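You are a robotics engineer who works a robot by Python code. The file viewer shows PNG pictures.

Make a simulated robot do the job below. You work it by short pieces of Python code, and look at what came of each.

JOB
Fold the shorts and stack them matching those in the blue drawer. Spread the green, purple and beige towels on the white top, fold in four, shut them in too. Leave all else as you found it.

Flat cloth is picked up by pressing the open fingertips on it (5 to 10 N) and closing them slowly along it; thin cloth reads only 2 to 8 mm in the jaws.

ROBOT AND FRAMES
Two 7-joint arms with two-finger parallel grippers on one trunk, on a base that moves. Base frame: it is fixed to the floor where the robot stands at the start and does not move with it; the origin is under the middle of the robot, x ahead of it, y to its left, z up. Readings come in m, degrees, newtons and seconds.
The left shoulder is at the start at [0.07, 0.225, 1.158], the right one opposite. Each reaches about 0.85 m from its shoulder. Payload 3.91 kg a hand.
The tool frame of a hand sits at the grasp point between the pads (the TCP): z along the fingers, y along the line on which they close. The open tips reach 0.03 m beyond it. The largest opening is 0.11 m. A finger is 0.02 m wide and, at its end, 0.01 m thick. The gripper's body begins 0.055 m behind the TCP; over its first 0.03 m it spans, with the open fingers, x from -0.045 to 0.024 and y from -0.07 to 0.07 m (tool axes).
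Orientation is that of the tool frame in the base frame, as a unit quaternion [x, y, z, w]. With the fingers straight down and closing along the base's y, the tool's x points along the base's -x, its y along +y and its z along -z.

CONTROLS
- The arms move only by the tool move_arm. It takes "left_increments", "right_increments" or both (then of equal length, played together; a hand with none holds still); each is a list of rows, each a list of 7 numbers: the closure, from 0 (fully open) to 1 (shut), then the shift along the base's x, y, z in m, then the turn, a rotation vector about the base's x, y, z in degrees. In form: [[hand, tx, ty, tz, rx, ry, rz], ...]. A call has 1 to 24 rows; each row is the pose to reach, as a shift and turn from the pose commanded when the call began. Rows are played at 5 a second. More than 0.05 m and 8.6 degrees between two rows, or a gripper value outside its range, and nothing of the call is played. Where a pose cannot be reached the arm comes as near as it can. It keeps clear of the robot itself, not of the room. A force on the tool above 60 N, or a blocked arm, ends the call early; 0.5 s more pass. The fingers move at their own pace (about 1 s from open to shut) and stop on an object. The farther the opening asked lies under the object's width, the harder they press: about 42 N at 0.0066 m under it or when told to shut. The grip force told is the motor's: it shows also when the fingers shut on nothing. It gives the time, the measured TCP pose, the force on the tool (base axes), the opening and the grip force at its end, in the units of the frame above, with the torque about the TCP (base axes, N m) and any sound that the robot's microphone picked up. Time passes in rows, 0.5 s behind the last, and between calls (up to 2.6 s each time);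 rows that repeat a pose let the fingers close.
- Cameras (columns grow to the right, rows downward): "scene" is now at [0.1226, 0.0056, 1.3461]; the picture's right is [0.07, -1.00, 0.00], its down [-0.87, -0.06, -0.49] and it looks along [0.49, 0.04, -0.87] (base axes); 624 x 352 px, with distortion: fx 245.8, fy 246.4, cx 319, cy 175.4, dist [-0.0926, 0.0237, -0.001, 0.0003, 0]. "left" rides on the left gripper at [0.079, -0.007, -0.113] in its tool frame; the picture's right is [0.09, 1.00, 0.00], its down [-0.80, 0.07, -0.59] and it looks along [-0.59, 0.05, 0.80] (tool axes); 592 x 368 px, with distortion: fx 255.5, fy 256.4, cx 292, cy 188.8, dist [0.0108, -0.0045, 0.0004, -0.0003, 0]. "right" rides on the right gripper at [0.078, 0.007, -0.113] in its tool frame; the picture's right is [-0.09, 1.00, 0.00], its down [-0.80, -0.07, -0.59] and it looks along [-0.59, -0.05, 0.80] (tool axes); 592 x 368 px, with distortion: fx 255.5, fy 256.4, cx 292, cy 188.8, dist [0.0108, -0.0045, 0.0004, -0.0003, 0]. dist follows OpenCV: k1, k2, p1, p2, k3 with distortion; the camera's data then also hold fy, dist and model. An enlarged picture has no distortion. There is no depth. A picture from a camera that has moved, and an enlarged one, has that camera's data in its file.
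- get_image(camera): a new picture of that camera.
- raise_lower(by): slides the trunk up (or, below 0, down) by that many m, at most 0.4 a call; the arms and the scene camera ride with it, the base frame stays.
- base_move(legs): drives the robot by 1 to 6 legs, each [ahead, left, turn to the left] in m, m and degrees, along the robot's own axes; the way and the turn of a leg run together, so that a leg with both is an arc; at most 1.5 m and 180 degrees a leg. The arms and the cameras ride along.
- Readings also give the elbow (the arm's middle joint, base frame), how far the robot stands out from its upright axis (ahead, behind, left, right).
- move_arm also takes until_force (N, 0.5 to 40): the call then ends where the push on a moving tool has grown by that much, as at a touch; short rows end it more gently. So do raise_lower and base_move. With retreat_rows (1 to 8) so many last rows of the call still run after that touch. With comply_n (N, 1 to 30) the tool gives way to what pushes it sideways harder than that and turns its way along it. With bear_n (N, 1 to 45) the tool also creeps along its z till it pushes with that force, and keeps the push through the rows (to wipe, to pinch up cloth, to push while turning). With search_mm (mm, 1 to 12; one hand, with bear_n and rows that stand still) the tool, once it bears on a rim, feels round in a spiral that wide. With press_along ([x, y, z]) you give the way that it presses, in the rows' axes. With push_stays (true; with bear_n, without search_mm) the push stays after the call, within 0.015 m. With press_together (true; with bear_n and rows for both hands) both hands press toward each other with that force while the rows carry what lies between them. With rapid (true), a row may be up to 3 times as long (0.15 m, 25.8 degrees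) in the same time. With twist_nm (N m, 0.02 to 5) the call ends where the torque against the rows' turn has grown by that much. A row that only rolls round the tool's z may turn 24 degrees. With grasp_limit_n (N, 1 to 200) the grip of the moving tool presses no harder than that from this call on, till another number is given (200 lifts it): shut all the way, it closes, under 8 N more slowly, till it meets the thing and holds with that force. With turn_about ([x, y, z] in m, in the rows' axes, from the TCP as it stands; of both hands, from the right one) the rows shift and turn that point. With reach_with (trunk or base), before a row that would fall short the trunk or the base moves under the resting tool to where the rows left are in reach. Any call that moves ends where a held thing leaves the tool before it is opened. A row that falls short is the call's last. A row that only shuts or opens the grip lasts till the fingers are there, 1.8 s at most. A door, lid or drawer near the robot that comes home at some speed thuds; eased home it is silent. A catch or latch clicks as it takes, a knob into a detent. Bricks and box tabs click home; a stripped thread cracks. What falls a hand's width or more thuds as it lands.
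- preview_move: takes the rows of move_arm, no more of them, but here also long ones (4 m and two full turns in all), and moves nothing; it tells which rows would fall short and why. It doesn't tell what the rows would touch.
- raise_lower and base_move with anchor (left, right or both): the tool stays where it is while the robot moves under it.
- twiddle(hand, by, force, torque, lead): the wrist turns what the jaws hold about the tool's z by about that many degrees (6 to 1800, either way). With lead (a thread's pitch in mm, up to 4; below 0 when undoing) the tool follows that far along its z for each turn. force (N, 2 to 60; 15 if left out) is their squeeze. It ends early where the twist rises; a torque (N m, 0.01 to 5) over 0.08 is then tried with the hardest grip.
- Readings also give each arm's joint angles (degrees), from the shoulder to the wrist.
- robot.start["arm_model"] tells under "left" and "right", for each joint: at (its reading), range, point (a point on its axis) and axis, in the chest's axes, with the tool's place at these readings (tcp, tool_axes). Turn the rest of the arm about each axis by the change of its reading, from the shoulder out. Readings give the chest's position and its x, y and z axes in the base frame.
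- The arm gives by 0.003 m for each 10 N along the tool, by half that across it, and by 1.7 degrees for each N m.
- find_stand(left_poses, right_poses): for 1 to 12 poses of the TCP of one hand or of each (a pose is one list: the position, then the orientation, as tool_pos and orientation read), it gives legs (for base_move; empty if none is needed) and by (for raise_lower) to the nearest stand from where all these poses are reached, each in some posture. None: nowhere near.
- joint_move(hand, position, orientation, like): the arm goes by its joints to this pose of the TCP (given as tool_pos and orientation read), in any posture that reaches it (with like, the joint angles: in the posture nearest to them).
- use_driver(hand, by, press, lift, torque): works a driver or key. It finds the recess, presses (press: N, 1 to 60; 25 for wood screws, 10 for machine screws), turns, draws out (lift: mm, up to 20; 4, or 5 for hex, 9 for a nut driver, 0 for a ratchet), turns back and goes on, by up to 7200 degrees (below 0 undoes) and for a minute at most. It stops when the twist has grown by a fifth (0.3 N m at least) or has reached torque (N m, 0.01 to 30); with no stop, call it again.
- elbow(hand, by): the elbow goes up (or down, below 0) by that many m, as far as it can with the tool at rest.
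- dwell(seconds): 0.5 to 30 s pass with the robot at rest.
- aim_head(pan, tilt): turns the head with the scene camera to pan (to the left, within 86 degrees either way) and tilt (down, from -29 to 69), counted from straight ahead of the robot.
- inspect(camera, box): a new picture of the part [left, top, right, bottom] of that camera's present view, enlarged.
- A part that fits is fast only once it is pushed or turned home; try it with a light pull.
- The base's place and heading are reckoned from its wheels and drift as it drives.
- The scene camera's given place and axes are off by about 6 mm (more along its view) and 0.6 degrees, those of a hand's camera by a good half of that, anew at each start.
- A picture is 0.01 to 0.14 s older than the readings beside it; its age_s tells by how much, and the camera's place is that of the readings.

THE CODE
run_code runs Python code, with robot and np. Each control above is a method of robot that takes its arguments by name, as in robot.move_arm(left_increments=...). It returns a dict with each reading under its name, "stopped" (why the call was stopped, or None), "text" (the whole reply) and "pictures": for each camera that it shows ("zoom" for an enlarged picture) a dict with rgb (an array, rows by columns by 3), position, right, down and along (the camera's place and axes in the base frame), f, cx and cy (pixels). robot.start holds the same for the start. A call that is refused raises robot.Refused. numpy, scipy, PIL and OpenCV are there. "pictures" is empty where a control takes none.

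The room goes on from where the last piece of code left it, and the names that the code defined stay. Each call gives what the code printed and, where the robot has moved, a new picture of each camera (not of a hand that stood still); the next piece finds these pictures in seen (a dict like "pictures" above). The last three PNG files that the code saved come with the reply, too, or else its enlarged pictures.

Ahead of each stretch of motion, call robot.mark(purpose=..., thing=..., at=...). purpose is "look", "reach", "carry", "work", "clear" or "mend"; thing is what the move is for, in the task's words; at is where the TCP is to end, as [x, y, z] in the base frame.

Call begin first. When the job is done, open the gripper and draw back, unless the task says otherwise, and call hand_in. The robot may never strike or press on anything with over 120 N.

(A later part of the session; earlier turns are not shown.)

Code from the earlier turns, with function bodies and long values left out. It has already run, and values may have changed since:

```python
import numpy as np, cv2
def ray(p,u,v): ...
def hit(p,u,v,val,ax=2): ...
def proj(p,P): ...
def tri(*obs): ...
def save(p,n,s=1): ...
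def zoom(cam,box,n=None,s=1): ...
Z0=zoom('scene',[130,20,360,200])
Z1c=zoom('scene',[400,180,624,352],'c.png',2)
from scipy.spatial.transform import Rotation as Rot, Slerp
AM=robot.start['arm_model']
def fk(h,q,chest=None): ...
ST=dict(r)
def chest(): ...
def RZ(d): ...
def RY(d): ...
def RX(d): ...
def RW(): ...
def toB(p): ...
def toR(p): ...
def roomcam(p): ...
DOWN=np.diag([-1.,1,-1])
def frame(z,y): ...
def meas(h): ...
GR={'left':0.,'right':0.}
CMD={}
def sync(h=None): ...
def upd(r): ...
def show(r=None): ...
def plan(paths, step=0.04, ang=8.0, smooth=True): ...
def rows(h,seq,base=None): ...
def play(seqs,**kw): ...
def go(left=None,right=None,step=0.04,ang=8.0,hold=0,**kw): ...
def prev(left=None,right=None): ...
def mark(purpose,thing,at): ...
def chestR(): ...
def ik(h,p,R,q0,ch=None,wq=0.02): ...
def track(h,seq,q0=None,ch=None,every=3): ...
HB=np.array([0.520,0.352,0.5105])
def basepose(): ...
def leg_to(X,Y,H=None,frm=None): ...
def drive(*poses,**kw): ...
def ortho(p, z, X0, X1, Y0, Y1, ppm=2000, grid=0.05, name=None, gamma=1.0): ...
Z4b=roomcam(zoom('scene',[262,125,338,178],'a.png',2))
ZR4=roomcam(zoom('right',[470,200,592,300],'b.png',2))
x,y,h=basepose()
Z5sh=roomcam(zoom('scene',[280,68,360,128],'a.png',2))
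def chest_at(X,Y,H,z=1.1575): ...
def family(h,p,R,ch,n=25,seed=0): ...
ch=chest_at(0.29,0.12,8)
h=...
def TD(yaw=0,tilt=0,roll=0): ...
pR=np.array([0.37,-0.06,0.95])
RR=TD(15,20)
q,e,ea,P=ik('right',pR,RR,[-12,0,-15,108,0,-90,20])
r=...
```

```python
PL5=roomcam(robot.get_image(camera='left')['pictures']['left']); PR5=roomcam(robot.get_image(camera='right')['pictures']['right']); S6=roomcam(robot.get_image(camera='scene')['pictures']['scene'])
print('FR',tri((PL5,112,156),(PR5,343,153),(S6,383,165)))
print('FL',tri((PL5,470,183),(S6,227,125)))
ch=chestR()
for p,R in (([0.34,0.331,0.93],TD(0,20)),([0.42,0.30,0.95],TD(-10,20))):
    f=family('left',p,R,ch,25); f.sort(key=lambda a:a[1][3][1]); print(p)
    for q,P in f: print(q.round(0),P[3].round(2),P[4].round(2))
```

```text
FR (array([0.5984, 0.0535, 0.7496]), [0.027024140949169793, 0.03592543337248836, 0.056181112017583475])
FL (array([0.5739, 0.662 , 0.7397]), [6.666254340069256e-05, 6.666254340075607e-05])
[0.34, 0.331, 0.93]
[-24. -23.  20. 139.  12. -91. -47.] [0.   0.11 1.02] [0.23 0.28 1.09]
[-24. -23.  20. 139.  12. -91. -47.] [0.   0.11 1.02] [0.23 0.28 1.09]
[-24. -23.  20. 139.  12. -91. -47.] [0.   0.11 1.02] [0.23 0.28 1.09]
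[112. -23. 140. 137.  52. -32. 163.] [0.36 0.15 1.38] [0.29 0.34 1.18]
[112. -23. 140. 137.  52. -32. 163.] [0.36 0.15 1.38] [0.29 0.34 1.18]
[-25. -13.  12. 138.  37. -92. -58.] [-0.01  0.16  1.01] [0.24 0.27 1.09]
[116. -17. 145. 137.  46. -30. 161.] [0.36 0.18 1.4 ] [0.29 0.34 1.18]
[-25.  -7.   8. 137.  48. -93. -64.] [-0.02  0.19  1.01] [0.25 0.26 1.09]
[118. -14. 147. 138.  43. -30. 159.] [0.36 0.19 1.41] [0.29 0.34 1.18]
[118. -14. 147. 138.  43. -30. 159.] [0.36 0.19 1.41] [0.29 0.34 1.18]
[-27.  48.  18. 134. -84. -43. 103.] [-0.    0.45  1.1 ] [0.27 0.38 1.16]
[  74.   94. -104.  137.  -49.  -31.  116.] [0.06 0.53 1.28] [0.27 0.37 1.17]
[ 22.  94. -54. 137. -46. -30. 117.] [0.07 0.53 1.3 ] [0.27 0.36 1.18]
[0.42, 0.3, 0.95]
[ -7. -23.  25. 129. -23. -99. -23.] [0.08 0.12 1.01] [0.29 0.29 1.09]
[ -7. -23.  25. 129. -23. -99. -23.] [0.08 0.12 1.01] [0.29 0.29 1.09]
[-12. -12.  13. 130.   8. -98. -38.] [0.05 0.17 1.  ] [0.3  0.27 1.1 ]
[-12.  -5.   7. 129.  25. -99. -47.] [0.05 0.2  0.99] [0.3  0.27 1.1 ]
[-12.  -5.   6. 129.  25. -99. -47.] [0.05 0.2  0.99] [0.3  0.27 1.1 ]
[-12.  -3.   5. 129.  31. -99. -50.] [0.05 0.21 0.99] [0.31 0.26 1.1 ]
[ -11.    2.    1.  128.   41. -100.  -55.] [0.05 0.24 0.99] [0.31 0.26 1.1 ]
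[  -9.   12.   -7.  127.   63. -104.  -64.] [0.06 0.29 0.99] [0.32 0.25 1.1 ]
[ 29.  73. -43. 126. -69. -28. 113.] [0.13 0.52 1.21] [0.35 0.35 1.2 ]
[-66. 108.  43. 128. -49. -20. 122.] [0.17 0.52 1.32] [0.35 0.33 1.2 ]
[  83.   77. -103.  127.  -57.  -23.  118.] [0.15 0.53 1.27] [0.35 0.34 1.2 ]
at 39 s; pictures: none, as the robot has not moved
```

```python
def jpath(h,q1,n=8):
    q0=np.array(ST[h+'_joint angles']); ch=chestR()
    for t in np.linspace(0,1,n):
        P,R=fk(h,q0+(np.array(q1)-q0)*t,ch); print(round(t,2),'el',P[3].round(2),'wr',P[5].round(2),'tcp',P[7].round(2),'cam',(P[7]+R@[0.1,0,-0.113]).round(2))
def jmove(h,p,R,like):
    r=upd(robot.joint_move(hand=h,position=list(map(float,toB(p))),orientation=list(map(float,Rot.from_matrix(RW()@R).as_quat())),like=list(map(float,like)))); sync(h); return r
pL=np.array([0.42,0.30,0.95]); RL=TD(-10,20)
qL,e,ea,P=ik('left',pL,RL,[-12,-3,5,129,31,-99,-50]); jpath('left',qL)
```

```text
0.0 el [-0.    0.46  1.11] wr [0.27 0.33 1.11] tcp [0.34 0.33 0.93] cam [0.21 0.33 1.  ]
0.14 el [-0.01  0.43  1.08] wr [0.29 0.32 1.11] tcp [0.4  0.32 0.95] cam [0.25 0.33 0.99]
0.29 el [-0.01  0.4   1.06] wr [0.32 0.31 1.12] tcp [0.44 0.33 0.97] cam [0.29 0.33 0.99]
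0.43 el [-0.    0.37  1.03] wr [0.33 0.31 1.12] tcp [0.46 0.35 0.99] cam [0.31 0.34 1.  ]
0.57 el [0.01 0.33 1.01] wr [0.35 0.31 1.13] tcp [0.46 0.37 0.99] cam [0.31 0.35 1.01]
0.71 el [0.02 0.29 1.  ] wr [0.35 0.31 1.13] tcp [0.45 0.37 0.98] cam [0.3  0.35 1.02]
0.86 el [0.03 0.25 0.99] wr [0.36 0.31 1.13] tcp [0.43 0.34 0.96] cam [0.3  0.34 1.03]
1.0 el [0.05 0.21 0.99] wr [0.36 0.31 1.13] tcp [0.42 0.3  0.95] cam [0.29 0.32 1.02]
at 39 s; pictures: none, as the robot has not moved
```

```python
mark('reach','shorts',[0.66,0.40,0.95])
r=jmove('left',pL,RL,qL); 
r=drive((0.27,0.10,7)); 
r=upd(robot.aim_head(pan=18,tilt=58)); show(r)
def grab(cam='scene'): return roomcam(robot.get_image(camera=cam)['pictures'][cam])
def zoomP(P,half=0.15,cam='scene',n=None,s=2):
    c=grab(cam); P=np.array(P,float); h=np.broadcast_to(half,(2,))
    uv=proj(c,[P+[a*h[0],b*h[1],0] for a in(-1,1) for b in(-1,1)])
    H,W=c['rgb'].shape[:2]
    box=[max(0,int(uv[:,0].min())),max(0,int(uv[:,1].min())),min(W,int(uv[:,0].max())+1),min(H,int(uv[:,1].max())+1)]
    return roomcam(zoom(cam,box,n,s))
Z6=zoomP([0.76,0.35,0.77],0.12,n='a.png')
```

```text
left p [0.6363 0.4161 0.9503] z [ 0.34 -0.04 -0.94] y [0.13 0.99 0.  ] F [1.3, -0.5, 1.0] w 0.0665 gf 0.0 q [-12.5, -3.8, 5.3, 129.6, 29.0, -99.4, -49.1] el [0.27 0.31 0.99]
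right p [0.6037 0.0532 0.9499] z [ 0.33  0.1  -0.94] y [-0.3   0.95 -0.  ] F [0.6, -0.6, 2.6] w 0.11 gf 0.0 q [-16.6, 21.8, -31.7, 138.5, -7.7, -94.9, 35.6] el [ 0.32 -0.22  1.01]
t 47.5 base [0.2699 0.1008] 7.4 chest z 1.2878 [0.43, 0.26, 0.34, 0.4]
at 47 s; pictures: scene, right, left, a.png
```

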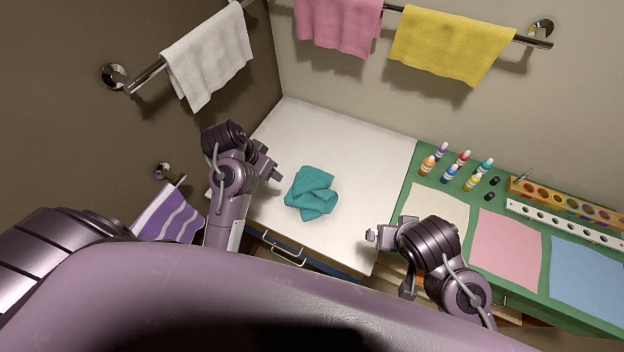

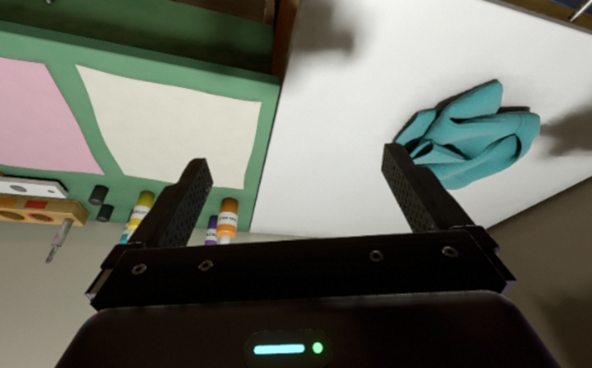

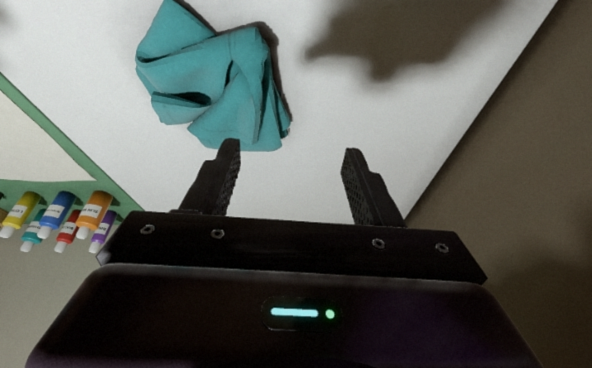

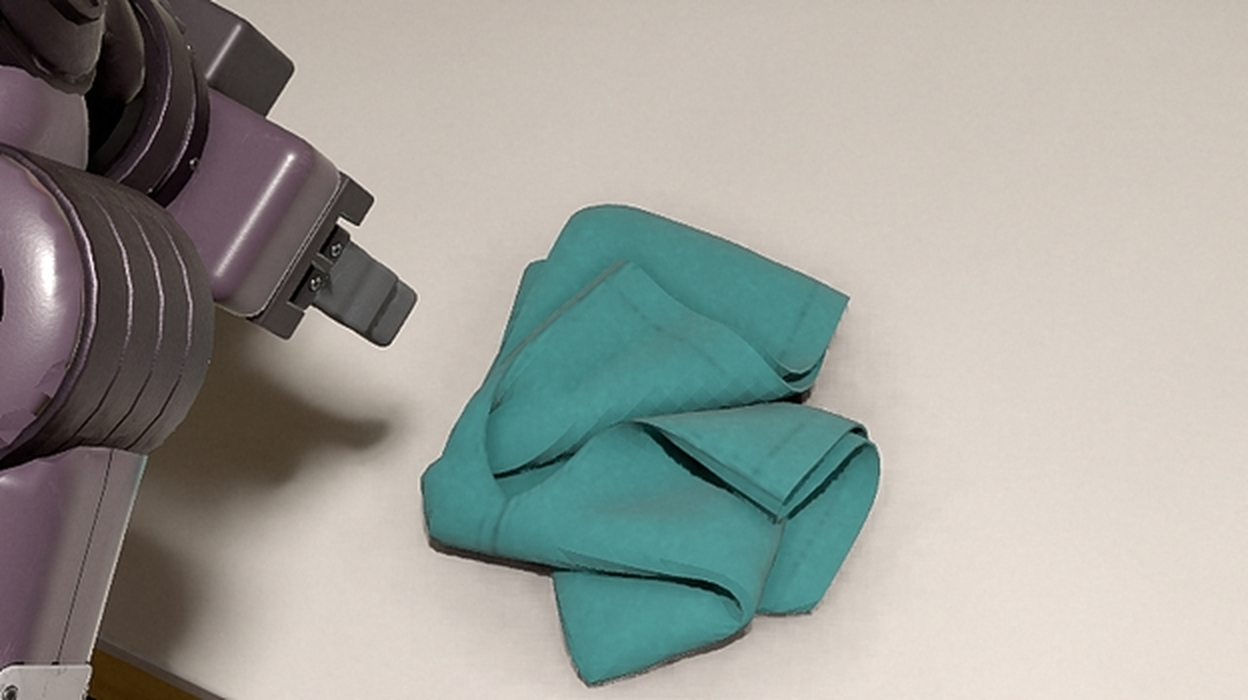

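```python
ZL6=roomcam(zoom('left',[110,0,330,165],'a.png',2))
ZR6=roomcam(zoom('right',[380,70,550,200],'b.png',2))
Z6b=roomcam(zoom('scene',[280,162,342,226],'c.png',2))
```

```text
at 47 s; pictures: a.png, b.png, c.png
```

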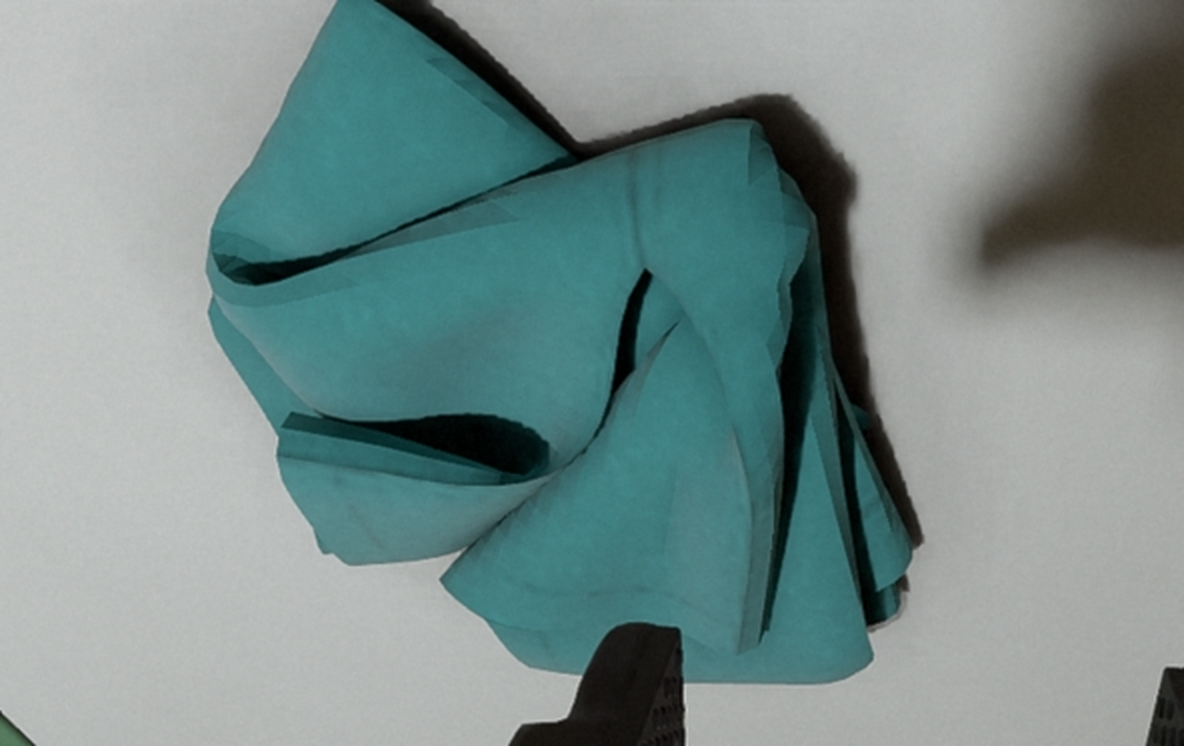

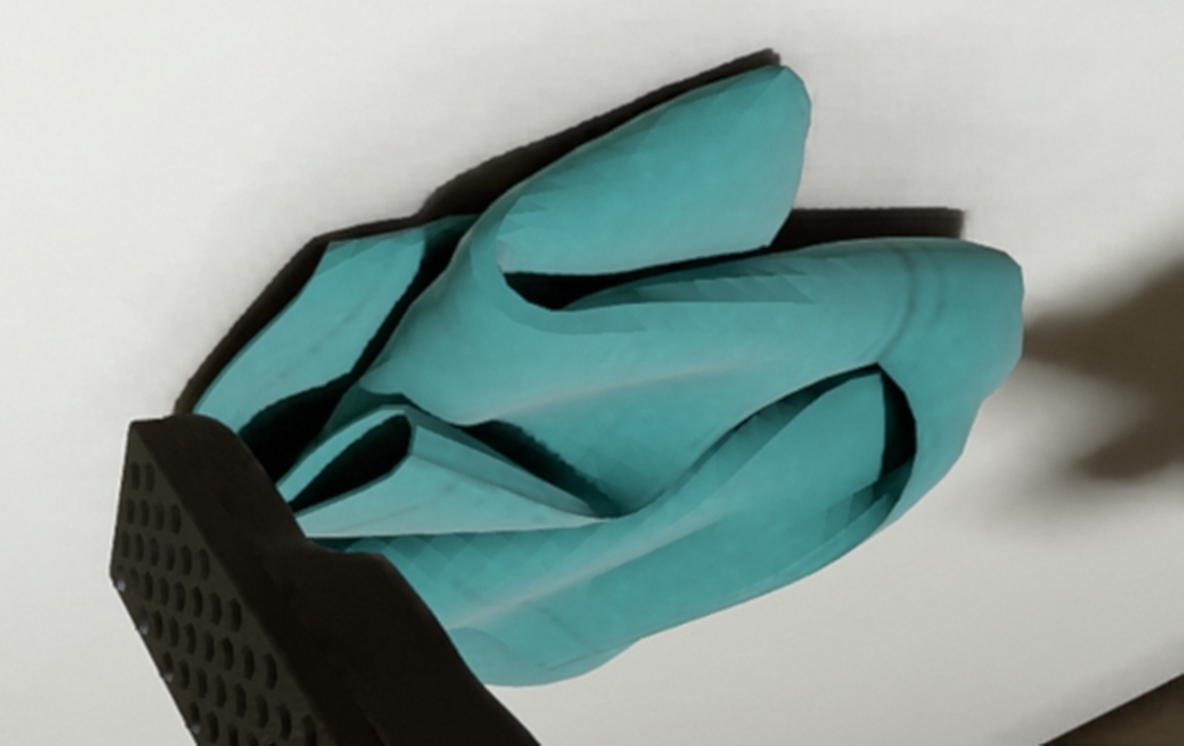

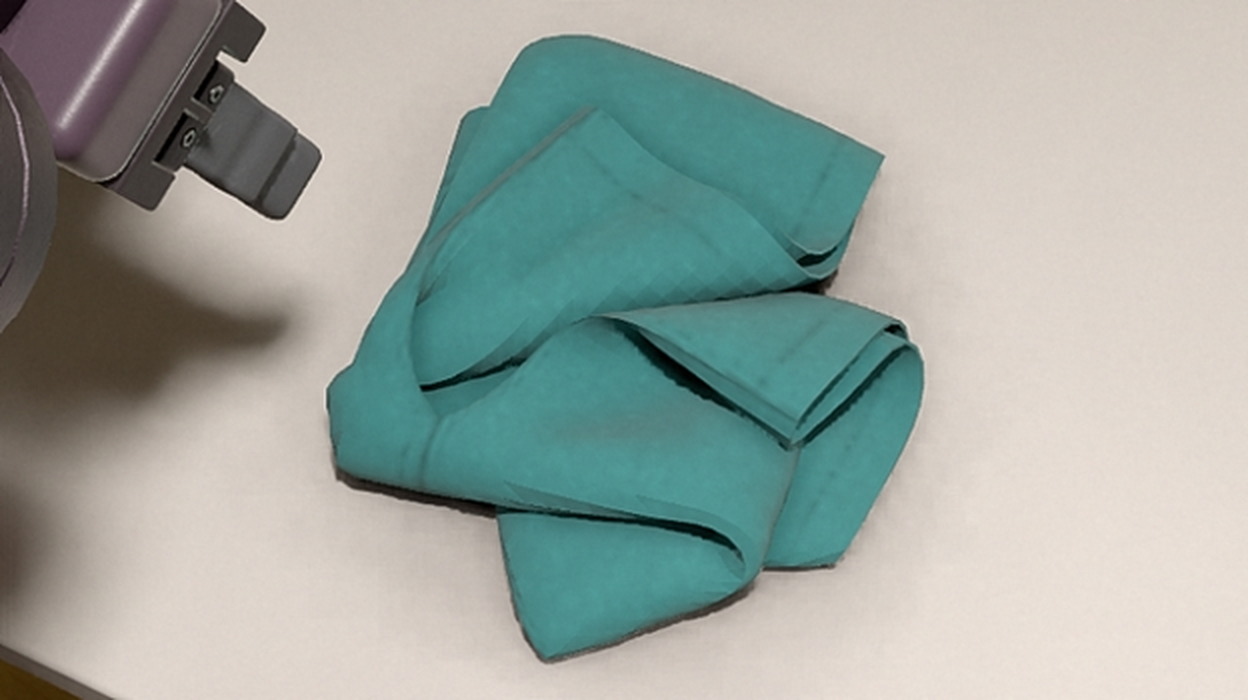

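```python
def h2(p,u,v): return (p,u/2,v/2)
print('A',tri(h2(Z6b,883,157),h2(Z5sh,873,207),h2(roomcam(Z1c),993,460)))
print('B',tri(h2(Z6b,835,565),h2(Z5sh,812,558),h2(ZR6,328,242)))
print('inner near',tri(h2(Z6b,797,432),h2(ZL6,283,428),h2(ZR6,412,425)))
print('inner far',tri(h2(Z6b,595,110),h2(ZL6,755,647),h2(Z5sh,585,118)))
print('crotch',tri(h2(Z6b,436,417),h2(ZL6,648,268),h2(ZR6,878,364)))
print('near tip',tri(h2(Z6b,545,655),h2(ZR6,785,66),h2(Z5sh,522,622)))
print('curl',tri(h2(Z6b,825,275),h2(ZL6,441,580),h2(Z5sh,822,283)))
PR6=grab('right');PL6=grab('left');S7=grab()
print('FR',tri((PL5,112,156),(PR5,343,153),h2(roomcam(Z0),946,497)))
for z in (0.75,0.76,0.77,0.78): print(z,hit(Z6b,883/2,157/2,z),hit(Z6b,835/2,565/2,z))
_=ortho(Z6b,0.77,0.62,0.88,0.22,0.48,3000,name='a.png')
```

```text
A (array([0.7959, 0.2755, 0.7839]), [0.0016661800629735833, 0.002775076221216678, 0.00393440975965091])
B (array([0.669 , 0.2354, 0.7735]), [0.0030257320567610704, 0.0015780203350903418, 0.0021426400182354075])
inner near (array([0.6889, 0.2596, 0.8034]), [0.004569840022161971, 0.0026774208911602, 0.0030400754564252138])
inner far (array([0.7673, 0.3574, 0.7986]), [0.0018680092313983813, 0.002405618939112325, 0.003620847152347786])
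crotch (array([0.6538, 0.3533, 0.7998]), [0.0030810490253119194, 0.0020041287751153135, 0.0018221497125554917])
near tip (array([0.6103, 0.2956, 0.7756]), [0.0019979999033378723, 0.0014182037258206022, 0.0015915668347081715])
curl (array([0.7483, 0.2714, 0.7891]), [0.000647363732249427, 0.001429802318623353, 0.001728164365751521])
FR (array([0.5552, 0.0615, 0.7523]), [0.00048202770197566883, 0.0025199227930826074, 0.0024681727855290357])
0.75 [0.8159 0.2805 0.75  ] [0.6815 0.2376 0.75  ]
0.76 [0.81   0.2785 0.76  ] [0.6774 0.2362 0.76  ]
0.77 [0.8041 0.2765 0.77  ] [0.6734 0.2348 0.77  ]
0.78 [0.7983 0.2746 0.78  ] [0.6693 0.2334 0.78  ]
at 47 s; pictures: a.png
```

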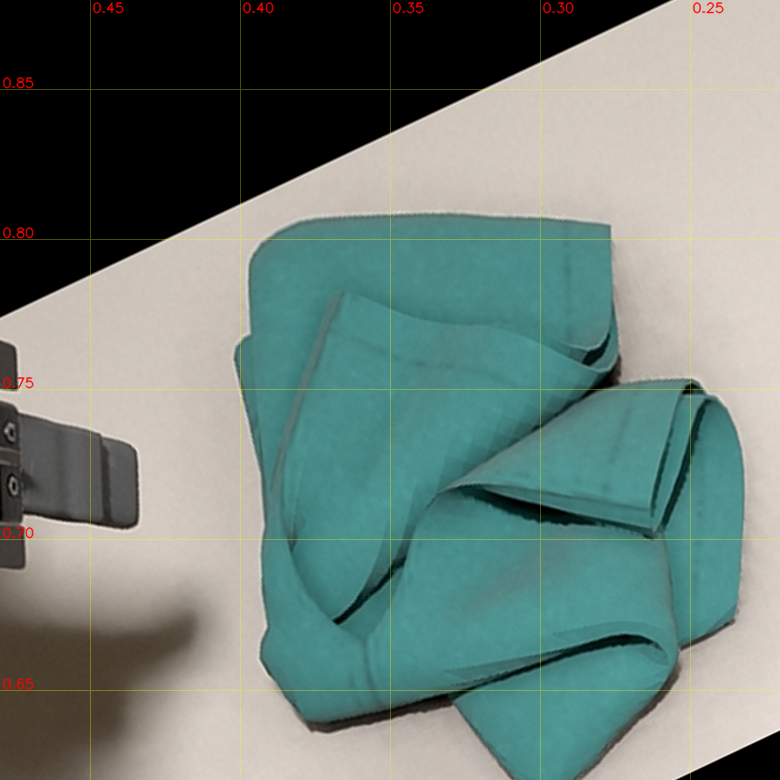

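```python
def G(w): return 1-w/0.11
pA=np.array([0.793,0.281,0.0])
W=[([0.785,0.284,0.855],TD(0,8),G(0.05))]
track('left',plan({'left':W})['left'],every=3)
mark('reach','shorts',[0.793,0.281,0.79])
r=go(left=W); show(r)
PL7=grab('left'); save(PL7,'a.png',2)
ZR7=roomcam(zoom('right',[370,60,560,220],'b.png',2))
```

```text
0 [0.66 0.39 0.93] [ -9.  -0.  -1. 123.  29. -98. -41.] err 0.2 0.1 el [0.28 0.33 0.99]
3 [0.74 0.33 0.89] [  5.   2. -16. 102.  31. -95. -25.] err 0.1 0.1 el [0.35 0.34 0.99]
5 [0.78 0.28 0.86] [ 16.  -3. -20.  83.  32. -92. -19.] err 0.2 0.0 el [0.41 0.32 1.01]
  > left joints allow a turn about the tool's z of: [250.0, -80.0]
left p [0.7855 0.2831 0.8545] z [ 0.14 -0.   -0.99] y [ 0.  1. -0.] F [1.0, 0.1, 1.4] w 0.0496 gf 0.1 q [16.2, -3.0, -21.1, 83.2, 38.1, -92.0, -24.2] el [0.41 0.32 1.01]
right p [0.6039 0.0526 0.9498] z [ 0.33  0.1  -0.94] y [-0.3   0.95 -0.  ] F [1.5, -2.9, 3.4] w 0.11 gf 0.1 q [-16.7, 22.0, -31.8, 138.6, -7.8, -94.9, 35.8] el [ 0.32 -0.22  1.01]
t 49.5 base [0.2699 0.1008] 7.4 chest z 1.2876 [0.57, 0.26, 0.28, 0.4]
at 50 s; pictures: scene, left, a.png, b.png
```

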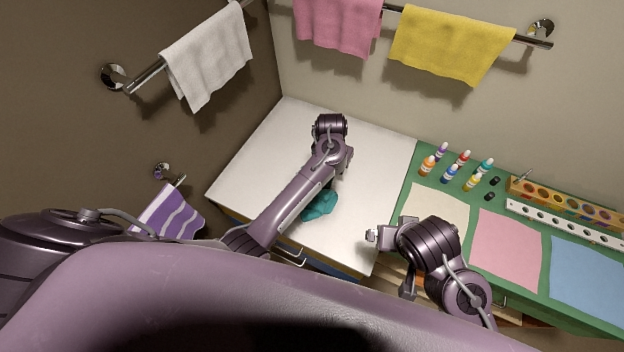

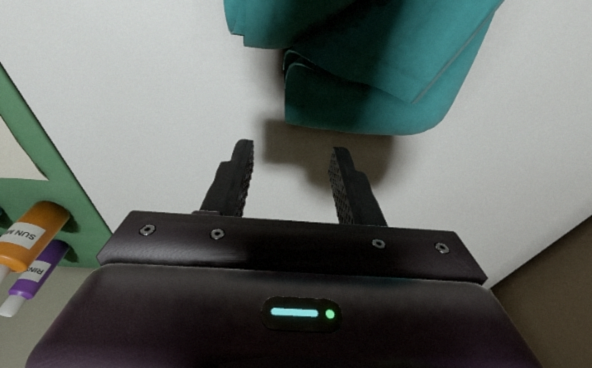

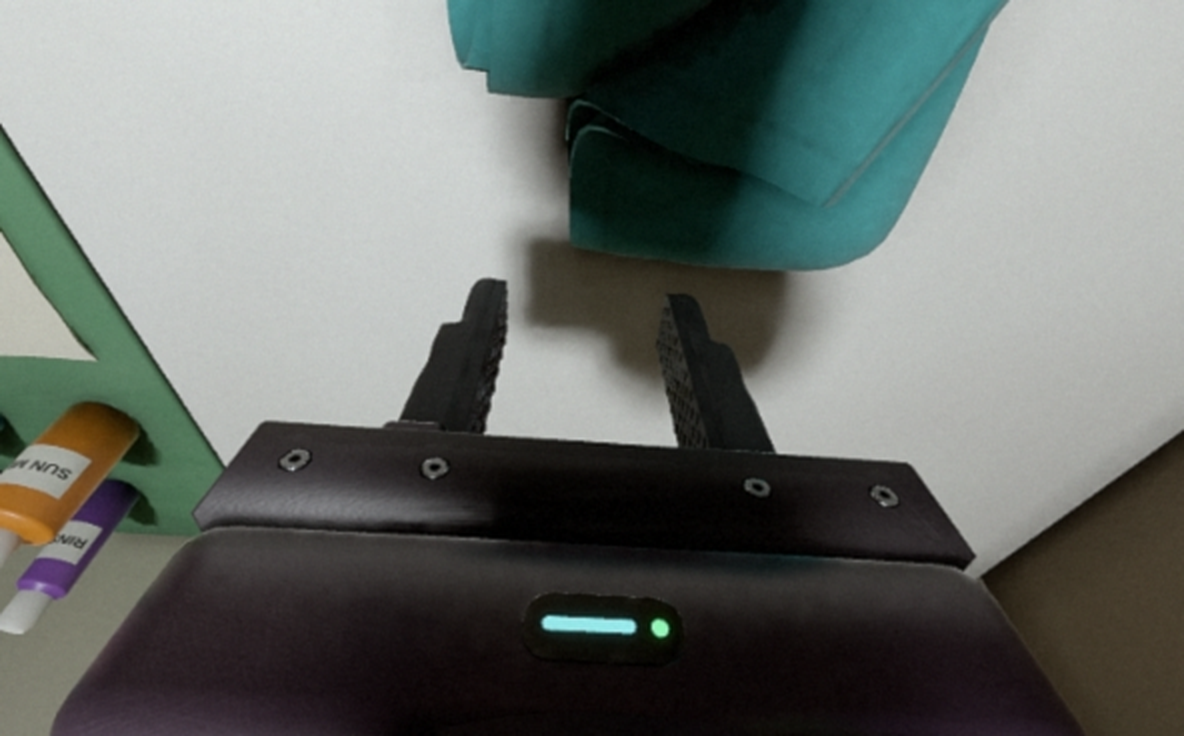

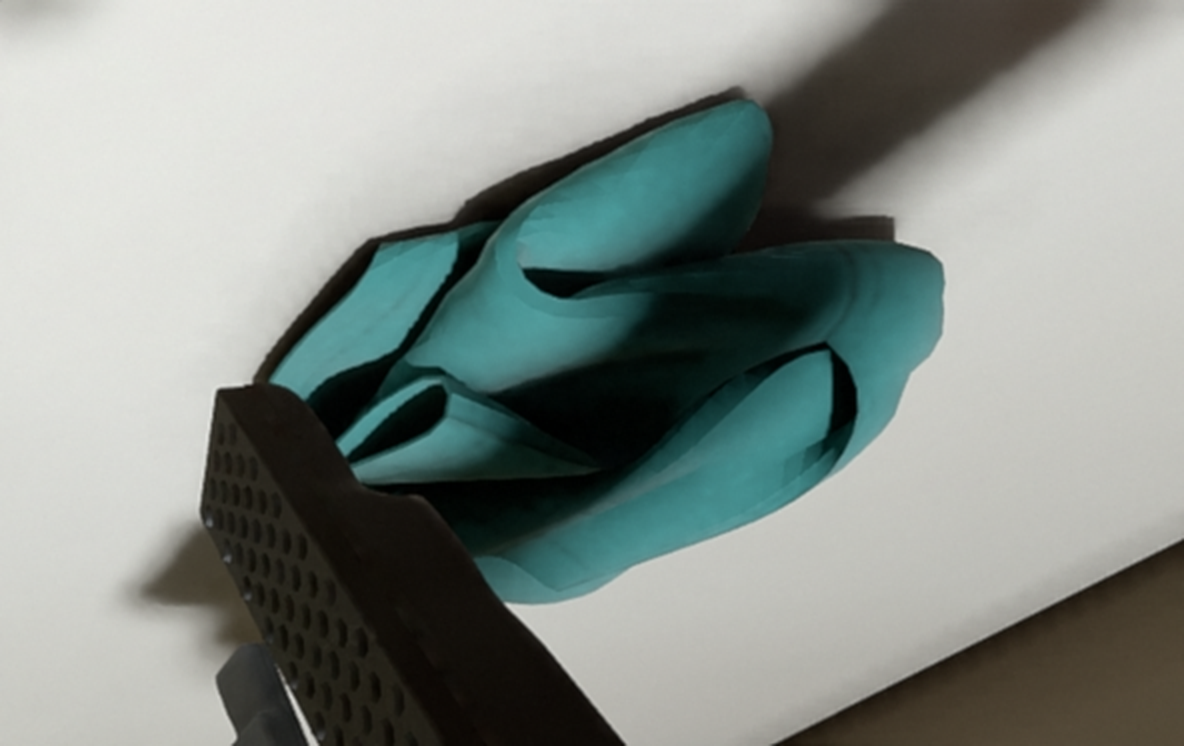

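```python
print('A',tri(h2(Z6b,883,157),h2(PL7,572,246)))
def still(h,gs): return [(CMD[h][0],CMD[h][1],g) for g in gs]
TIP=np.array([0,0,0.03])
mark('reach','shorts',[0.783,0.287,0.79])
r=go(left=[([0.782,0.287,0.805],TD(0,8),G(0.05))],step=0.025)
r=play({'left':still('left',[G(0.05)]*8)},bear_n=7); show(r)
PL8=grab('left'); save(PL8,'a.png',2)
```

```text
A (array([0.8065, 0.278 , 0.7622]), [0.0019263644855215102, 0.0019263644855213131])
  > left joints allow a turn about the tool's z of: [320.0, 0.0]
left p [0.7832 0.2861 0.7962] z [ 0.14 -0.   -0.99] y [ 0.  1. -0.] F [0.8, 0.1, 1.6] w 0.0497 gf 0.7 q [13.9, -7.8, -14.5, 75.2, 33.9, -81.2, -25.8] el [0.4 0.3 1. ]
right p [0.6037 0.0527 0.9499] z [ 0.33  0.1  -0.94] y [-0.3   0.95 -0.  ] F [1.5, -2.8, 3.3] w 0.11 gf 0.1 q [-16.7, 22.0, -31.8, 138.6, -7.8, -94.9, 35.8] el [ 0.32 -0.22  1.01]
t 52.4 base [0.2699 0.1008] 7.4 chest z 1.2876 [0.57, 0.26, 0.29, 0.4]
at 52 s; pictures: scene, left, a.png
```

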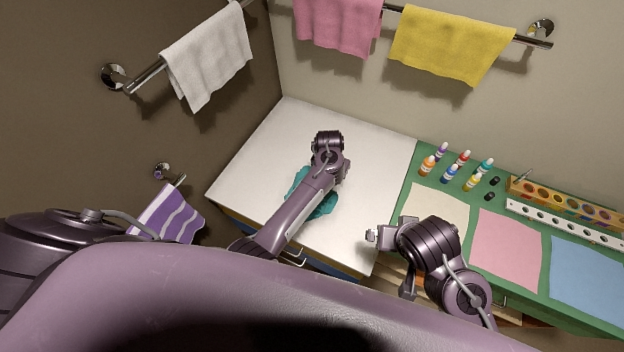

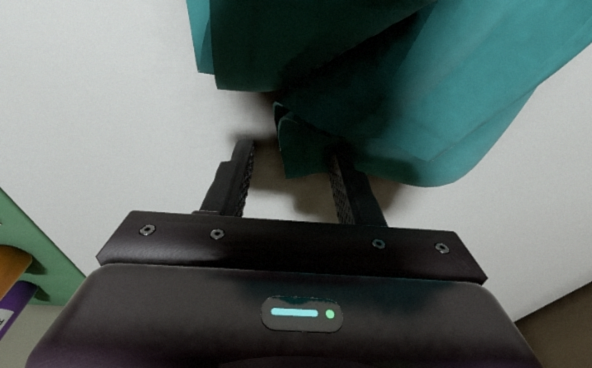

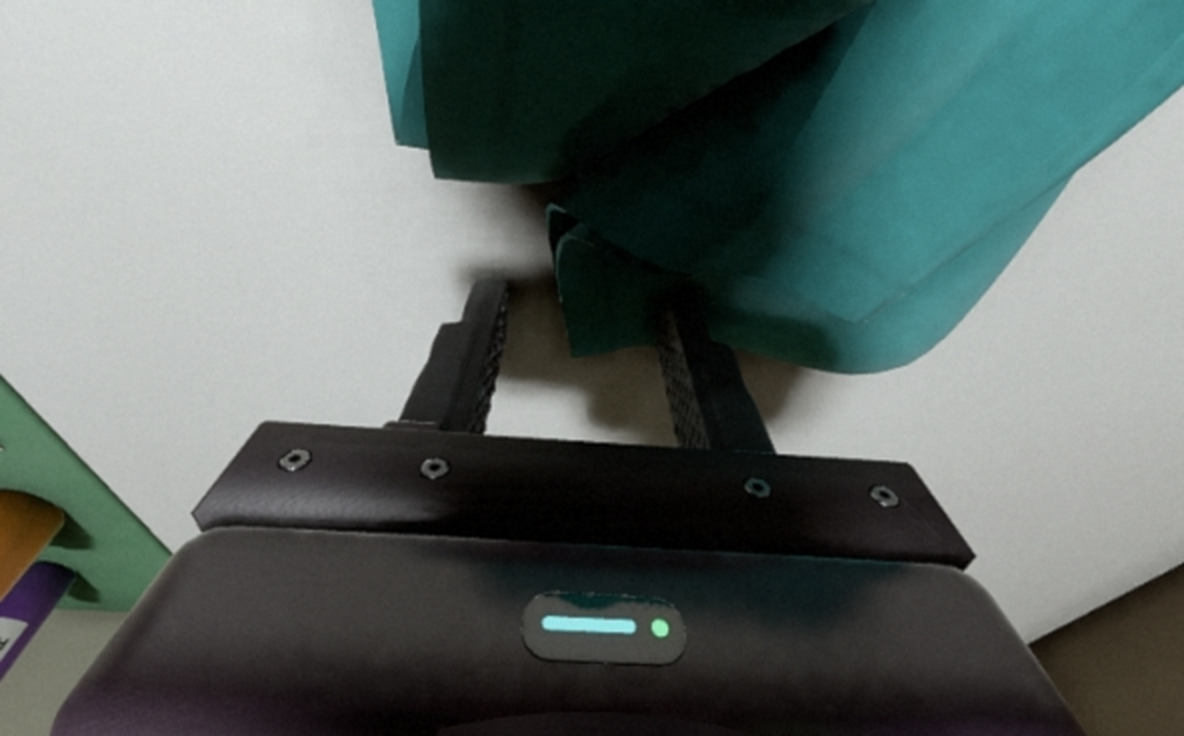

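```python
print(r['text'][-600:])
r=play({'left':still('left',[G(0.05)]*3+list(np.linspace(G(0.05),1,8)[1:])+[1,1])},bear_n=7); show(r)
PL8=grab('left'); save(PL8,'a.png',2)
```

```text
172]
right_ft_force: [1.5, -2.8, 3.3]
right_mean force: [1.49, -2.77, 3.37]
right_torque: [0.14, 0.35, 0.14]
right_grip_width: 0.11
right_grip_force: 0.1
right_joint angles: [-16.7, 22.0, -31.8, 138.6, -7.8, -94.9, 35.8]
right_elbow: [0.297, -0.25, 1.013]
left joints allow a turn about the tool's z of: [320.0, 0.0]
trunk travel left (down, up): [-0.783, 0.157]
robot x, y, heading: [0.2773, 0.0781, 2.6]
stands out: [0.57, 0.26, 0.29, 0.4]
chest position: [0.2799, 0.0766, 1.2876]
chest axes: [[0.9989, 0.046, -0.0025], [-0.046, 0.9989, 0.0004], [0.0025, -0.0003, 1.0]]
head pan, tilt: [17.9, 58.0]
  > left joints allow a turn about the tool's z of: [320.0, 0.0]
left p [0.7848 0.2864 0.7943] z [ 0.14  0.01 -0.99] y [-0.    1.    0.01] F [0.4, -1.6, 7.6] w 0.0074 gf 38.9 q [14.1, -7.9, -14.4, 74.5, 33.8, -80.3, -25.5] el [0.41 0.3  1.  ]
right p [0.6034 0.0524 0.95  ] z [ 0.33  0.1  -0.94] y [-0.3   0.95 -0.  ] F [2.1, -2.4, 3.4] w 0.11 gf 0.1 q [-16.7, 21.9, -31.8, 138.5, -7.8, -94.9, 35.7] el [ 0.32 -0.22  1.01]
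t 62.0 base [0.2699 0.1008] 7.4 chest z 1.2876 [0.57, 0.26, 0.29, 0.4]
at 62 s; pictures: scene, left, a.png
```

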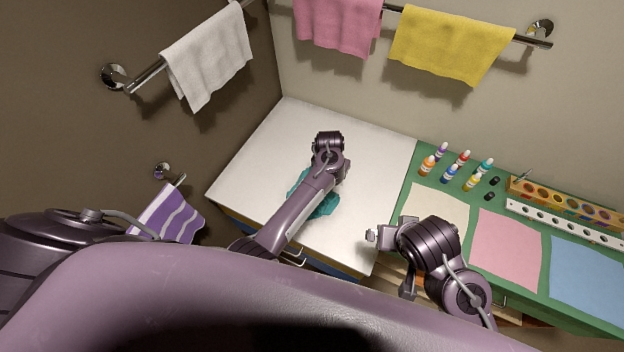

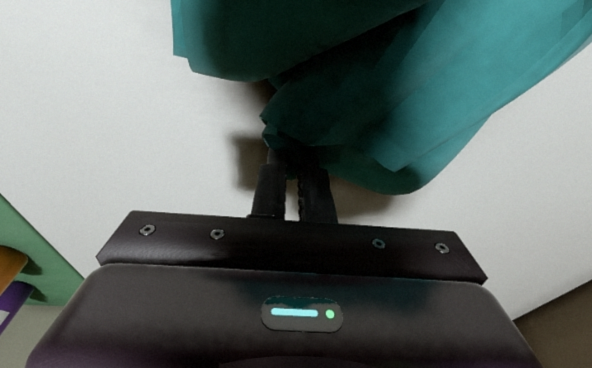

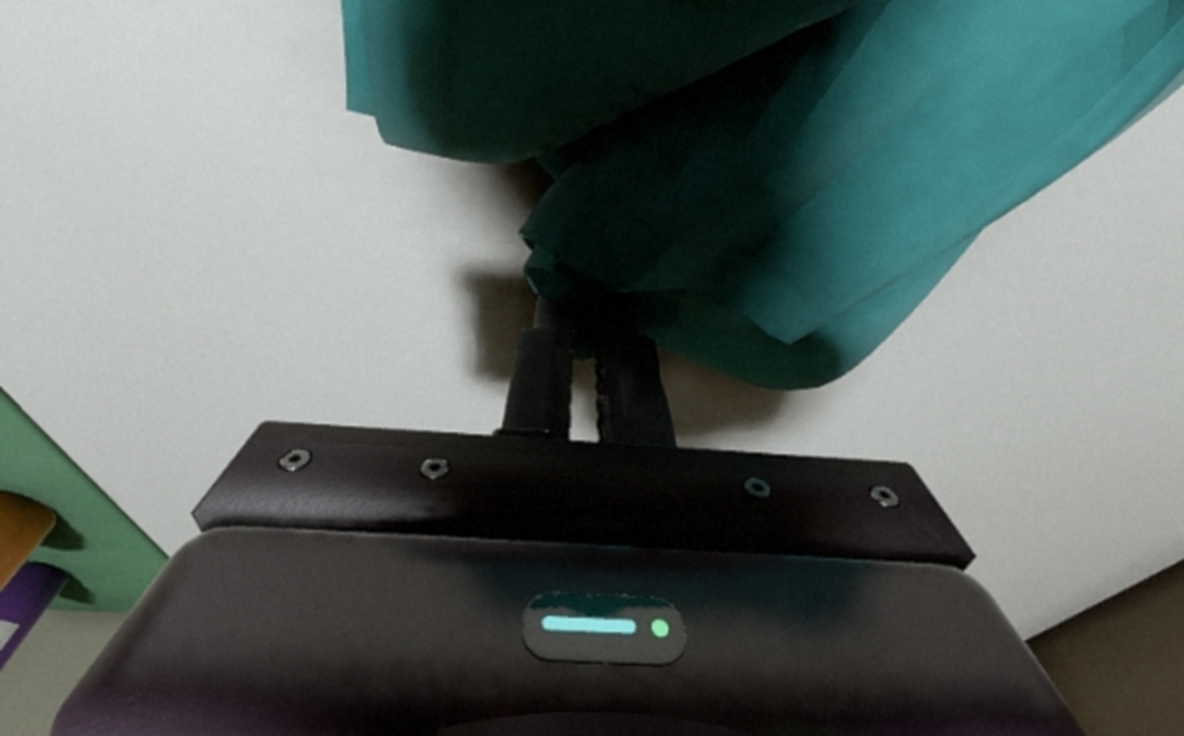

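```python
mark('work','shorts',[0.79,0.44,0.90])
r=go(left=[([0.785,0.29,0.84],None,1),([0.79,0.44,0.90],TD(0,15),1)],right=[([0.61,0.07,0.93],None,G(0.08)),([0.63,0.14,0.88],TD(20,10),G(0.05))],step=0.03); show(r)
Z9=zoomP([0.72,0.33,0.78],0.15,n='a.png')
PR9=grab('right'); save(PR9,'b.png',2)
```

```text
> left joints allow a turn about the tool's z of: [220.0, -260.0]
  > right joints allow a turn about the tool's z of: [190.0, -20.0]
left p [0.7885 0.441  0.8974] z [ 0.26 -0.01 -0.97] y [ 0.    1.   -0.01] F [0.9, -0.2, 0.4] w 0.0069 gf 36.9 q [15.2, -1.3, 4.1, 91.4, 27.5, -92.2, -38.7] el [0.41 0.34 1.  ]
right p [0.6296 0.1402 0.8803] z [ 0.16  0.06 -0.99] y [-0.34  0.94 -0.  ] F [0.9, 0.5, 1.3] w 0.0496 gf 0.0 q [-3.1, 7.2, -39.5, 113.2, -8.6, -97.6, 36.1] el [ 0.37 -0.14  0.99]
t 64.0 base [0.2699 0.1008] 7.4 chest z 1.2876 [0.59, 0.26, 0.33, 0.32]
at 64 s; pictures: scene, right, left, a.png, b.png
```

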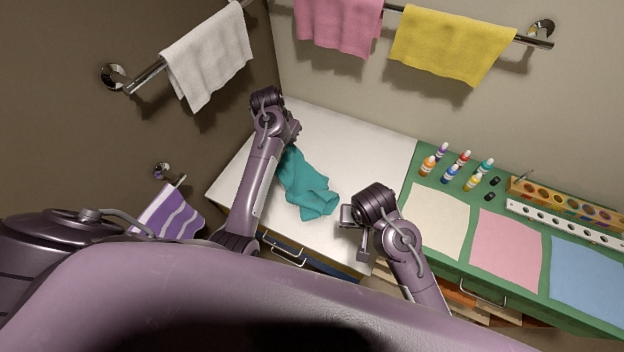

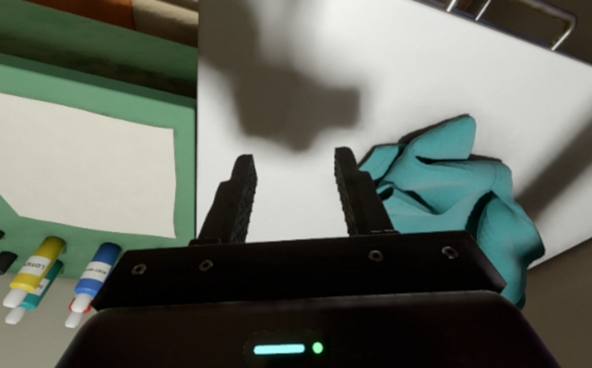

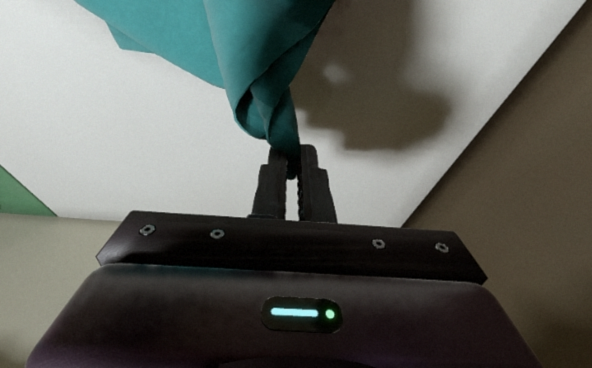

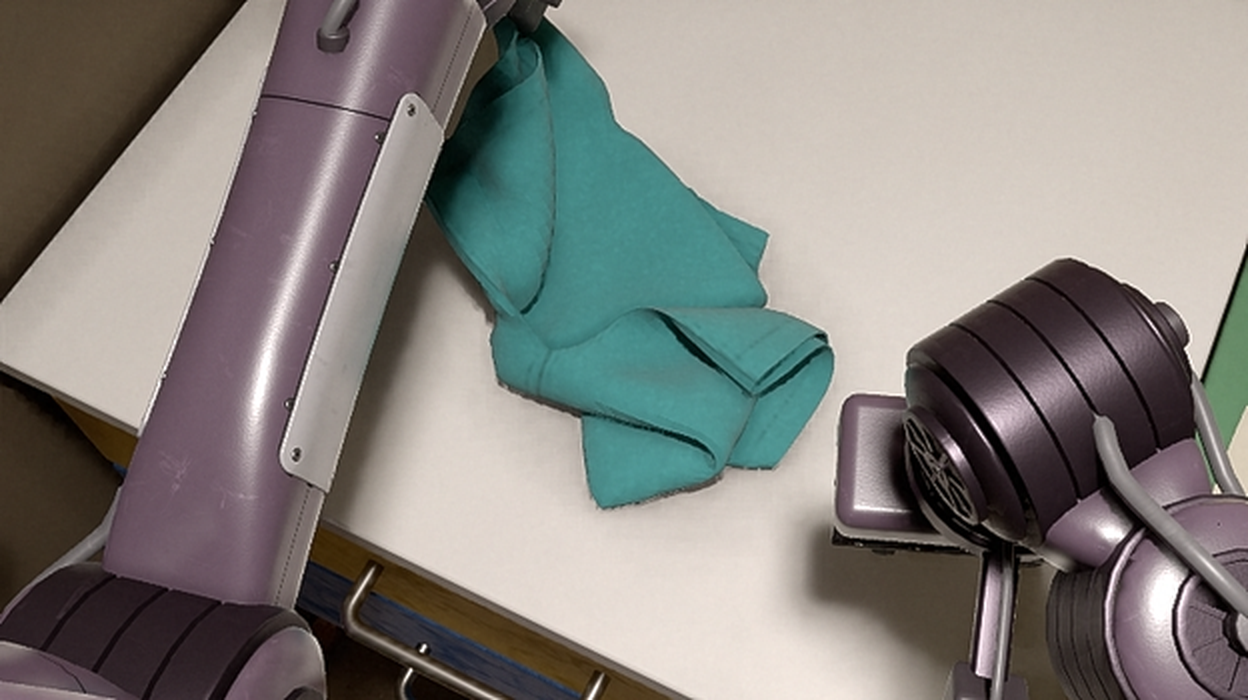

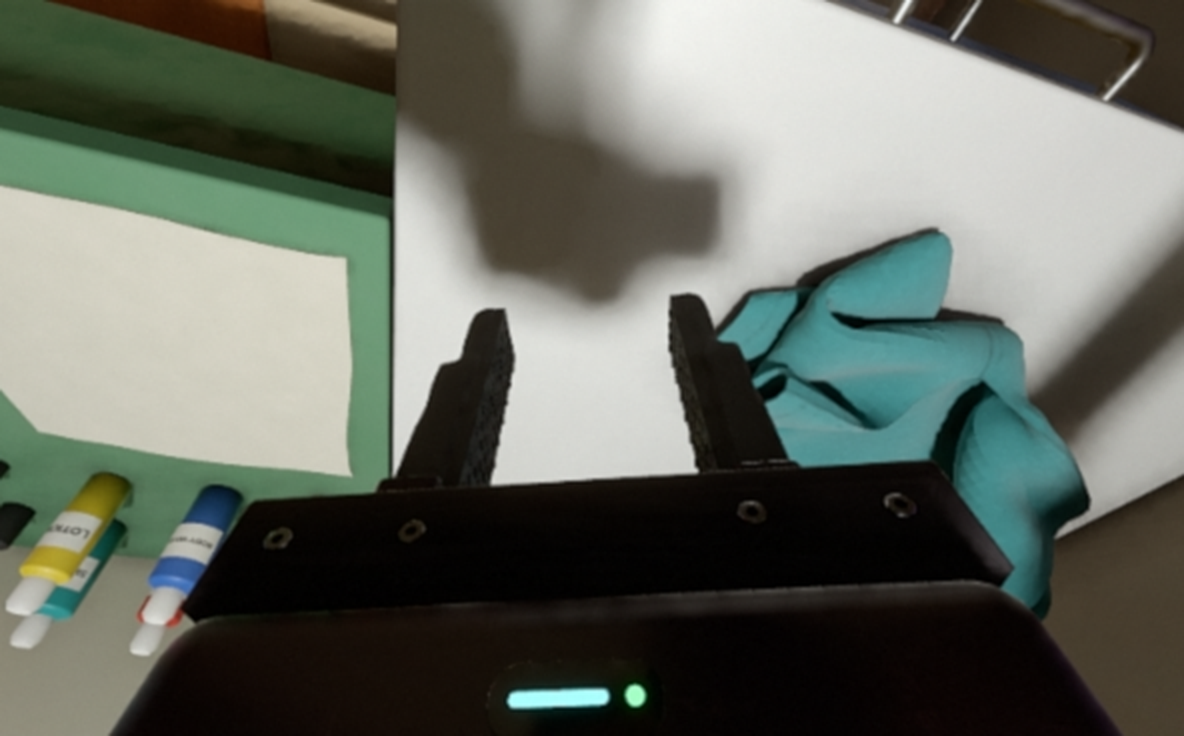

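```python
print('B',tri(h2(Z9,775,468),h2(PR9,750,293)))
print('inner',tri(h2(Z9,755,388),h2(PR9,786,378)))
print('waist',hit(Z9,767/2,233/2,0.765))
for yaw in (90,60,-90):
    print(yaw); prev(right=[([0.675,0.235,0.85],TD(yaw,10),0.6),([0.678,0.24,0.79],TD(yaw,10),0.6)])
track('right',plan({'right':[([0.675,0.235,0.85],TD(80,10),0.6),([0.678,0.24,0.79],TD(80,10),0.6)]})['right'])
```

```text
B (array([0.664 , 0.2331, 0.7772]), [0.002545054140458995, 0.002545054140459032])
inner (array([0.684 , 0.2539, 0.8109]), [0.0024888278401452614, 0.0024888278401453703])
waist [0.7937 0.2928 0.765 ]
90
right hand would fall short: row 1, 2 (row 1: the arm would meet the robot's body; short by 0.036 m and 23.0 degrees; another posture of the arm reaches the last pose; with reach_with the robot looks for a place from which the rows are in reach)
60
right hand would fall short: row 1 (row 1: the arm would meet the robot's body; short by 0.008 m and 3.0 degrees; another posture of the arm reaches the last pose; with reach_with the robot looks for a place from which the rows are in reach)
-90
right hand would fall short: row 1, 2 (row 1: the arm would meet the robot's body; short by 0.016 m and 15.0 degrees; the last pose is in reach with the trunk moved by -0.25 m; with reach_with the robot looks for a place from which the rows are in reach)
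0 [0.64 0.15 0.88] [ -3.   4. -38. 110. -12. -96.  30.] err 0.1 0.1 el [ 0.37 -0.13  0.99]
3 [0.65 0.19 0.87] [ -0.  -3. -33. 102. -21. -94.  13.] err 0.1 0.1 el [ 0.38 -0.09  0.99]
6 [0.67 0.22 0.85] [  4. -10. -29.  91. -30. -92.  -3.] err 0.1 0.1 el [ 0.4  -0.05  1.  ]
9 [0.68 0.24 0.79] [ 11.  -9. -32.  75. -30. -80.  -9.] err 0.2 0.0 el [ 0.43 -0.05  1.  ]
at 64 s; pictures: scene
```

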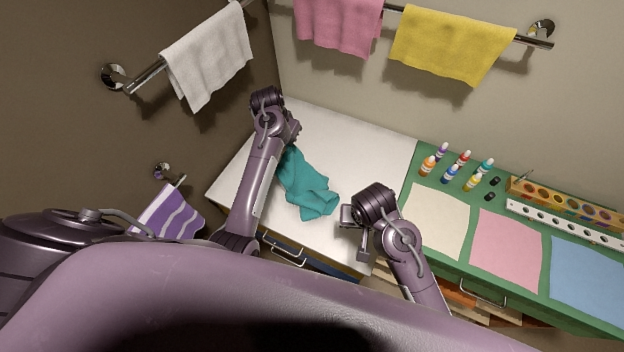

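```python
def tipto(t,R): return np.array(t,float)-R[:,2]*0.03
for yaw,tilt in ((90,25),(75,25),(75,35),(60,25),(20,10),(0,10)):
    R=TD(yaw,tilt); t=np.array([0.676,0.243,0.765])
    print(yaw,tilt); prev(right=[(tipto(t,R)+[0,-0.01,0.045],R,0.6),(tipto(t,R),R,0.6)])
```

```text
90 25
every row is in reach
75 25
every row is in reach
75 35
every row is in reach
60 25
every row is in reach
20 10
every row is in reach
0 10
every row is in reach
at 64 s; pictures: scene
```

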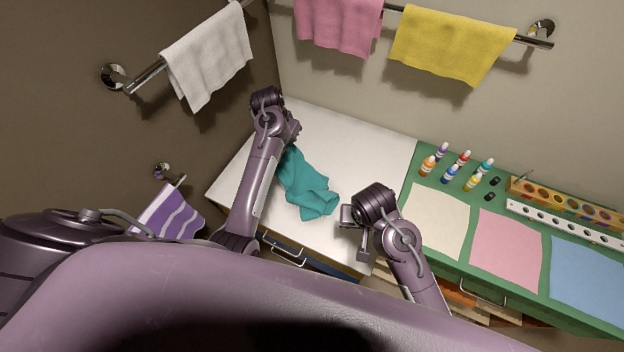

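```python
def press_close(hs,n=7,nclose=6,pre=3):
    seq={h:still(h,[GR[h]]*pre+list(np.linspace(GR[h],1,nclose+1)[1:])+[1]) for h in hs}
    return play(seq,bear_n=n,press_along=[0,0,-1])
R=TD(85,25); t=np.array([0.674,0.247,0.772])
mark('reach','shorts',tipto(t,R))
r=go(right=[(tipto(t,R)-R[:,2]*0.04,R,G(0.042)),(tipto(t,R),R,G(0.042))],step=[0.04,0.02]); show(r)
PR9=grab('right'); save(PR9,'b.png',2)
```

```text
> right joints allow a turn about the tool's z of: [20.0, -270.0]
left p [0.789  0.4409 0.8967] z [ 0.25 -0.01 -0.97] y [ 0.    1.   -0.01] F [0.9, -0.5, 0.1] w 0.0069 gf 36.8 q [15.2, -1.2, 3.9, 91.4, 27.5, -92.2, -38.6] el [0.41 0.34 1.  ]
right p [0.6728 0.2353 0.7989] z [ 0.03  0.42 -0.91] y [-1.    0.09  0.  ] F [-0.1, -0.2, 3.1] w 0.0406 gf 0.1 q [6.9, -4.2, -25.9, 81.8, -49.9, -65.6, -1.7] el [ 0.42 -0.08  0.99]
t 67.9 base [0.2699 0.1008] 7.4 chest z 1.2872 [0.59, 0.26, 0.33, 0.28]
at 68 s; pictures: scene, right, b.png
```

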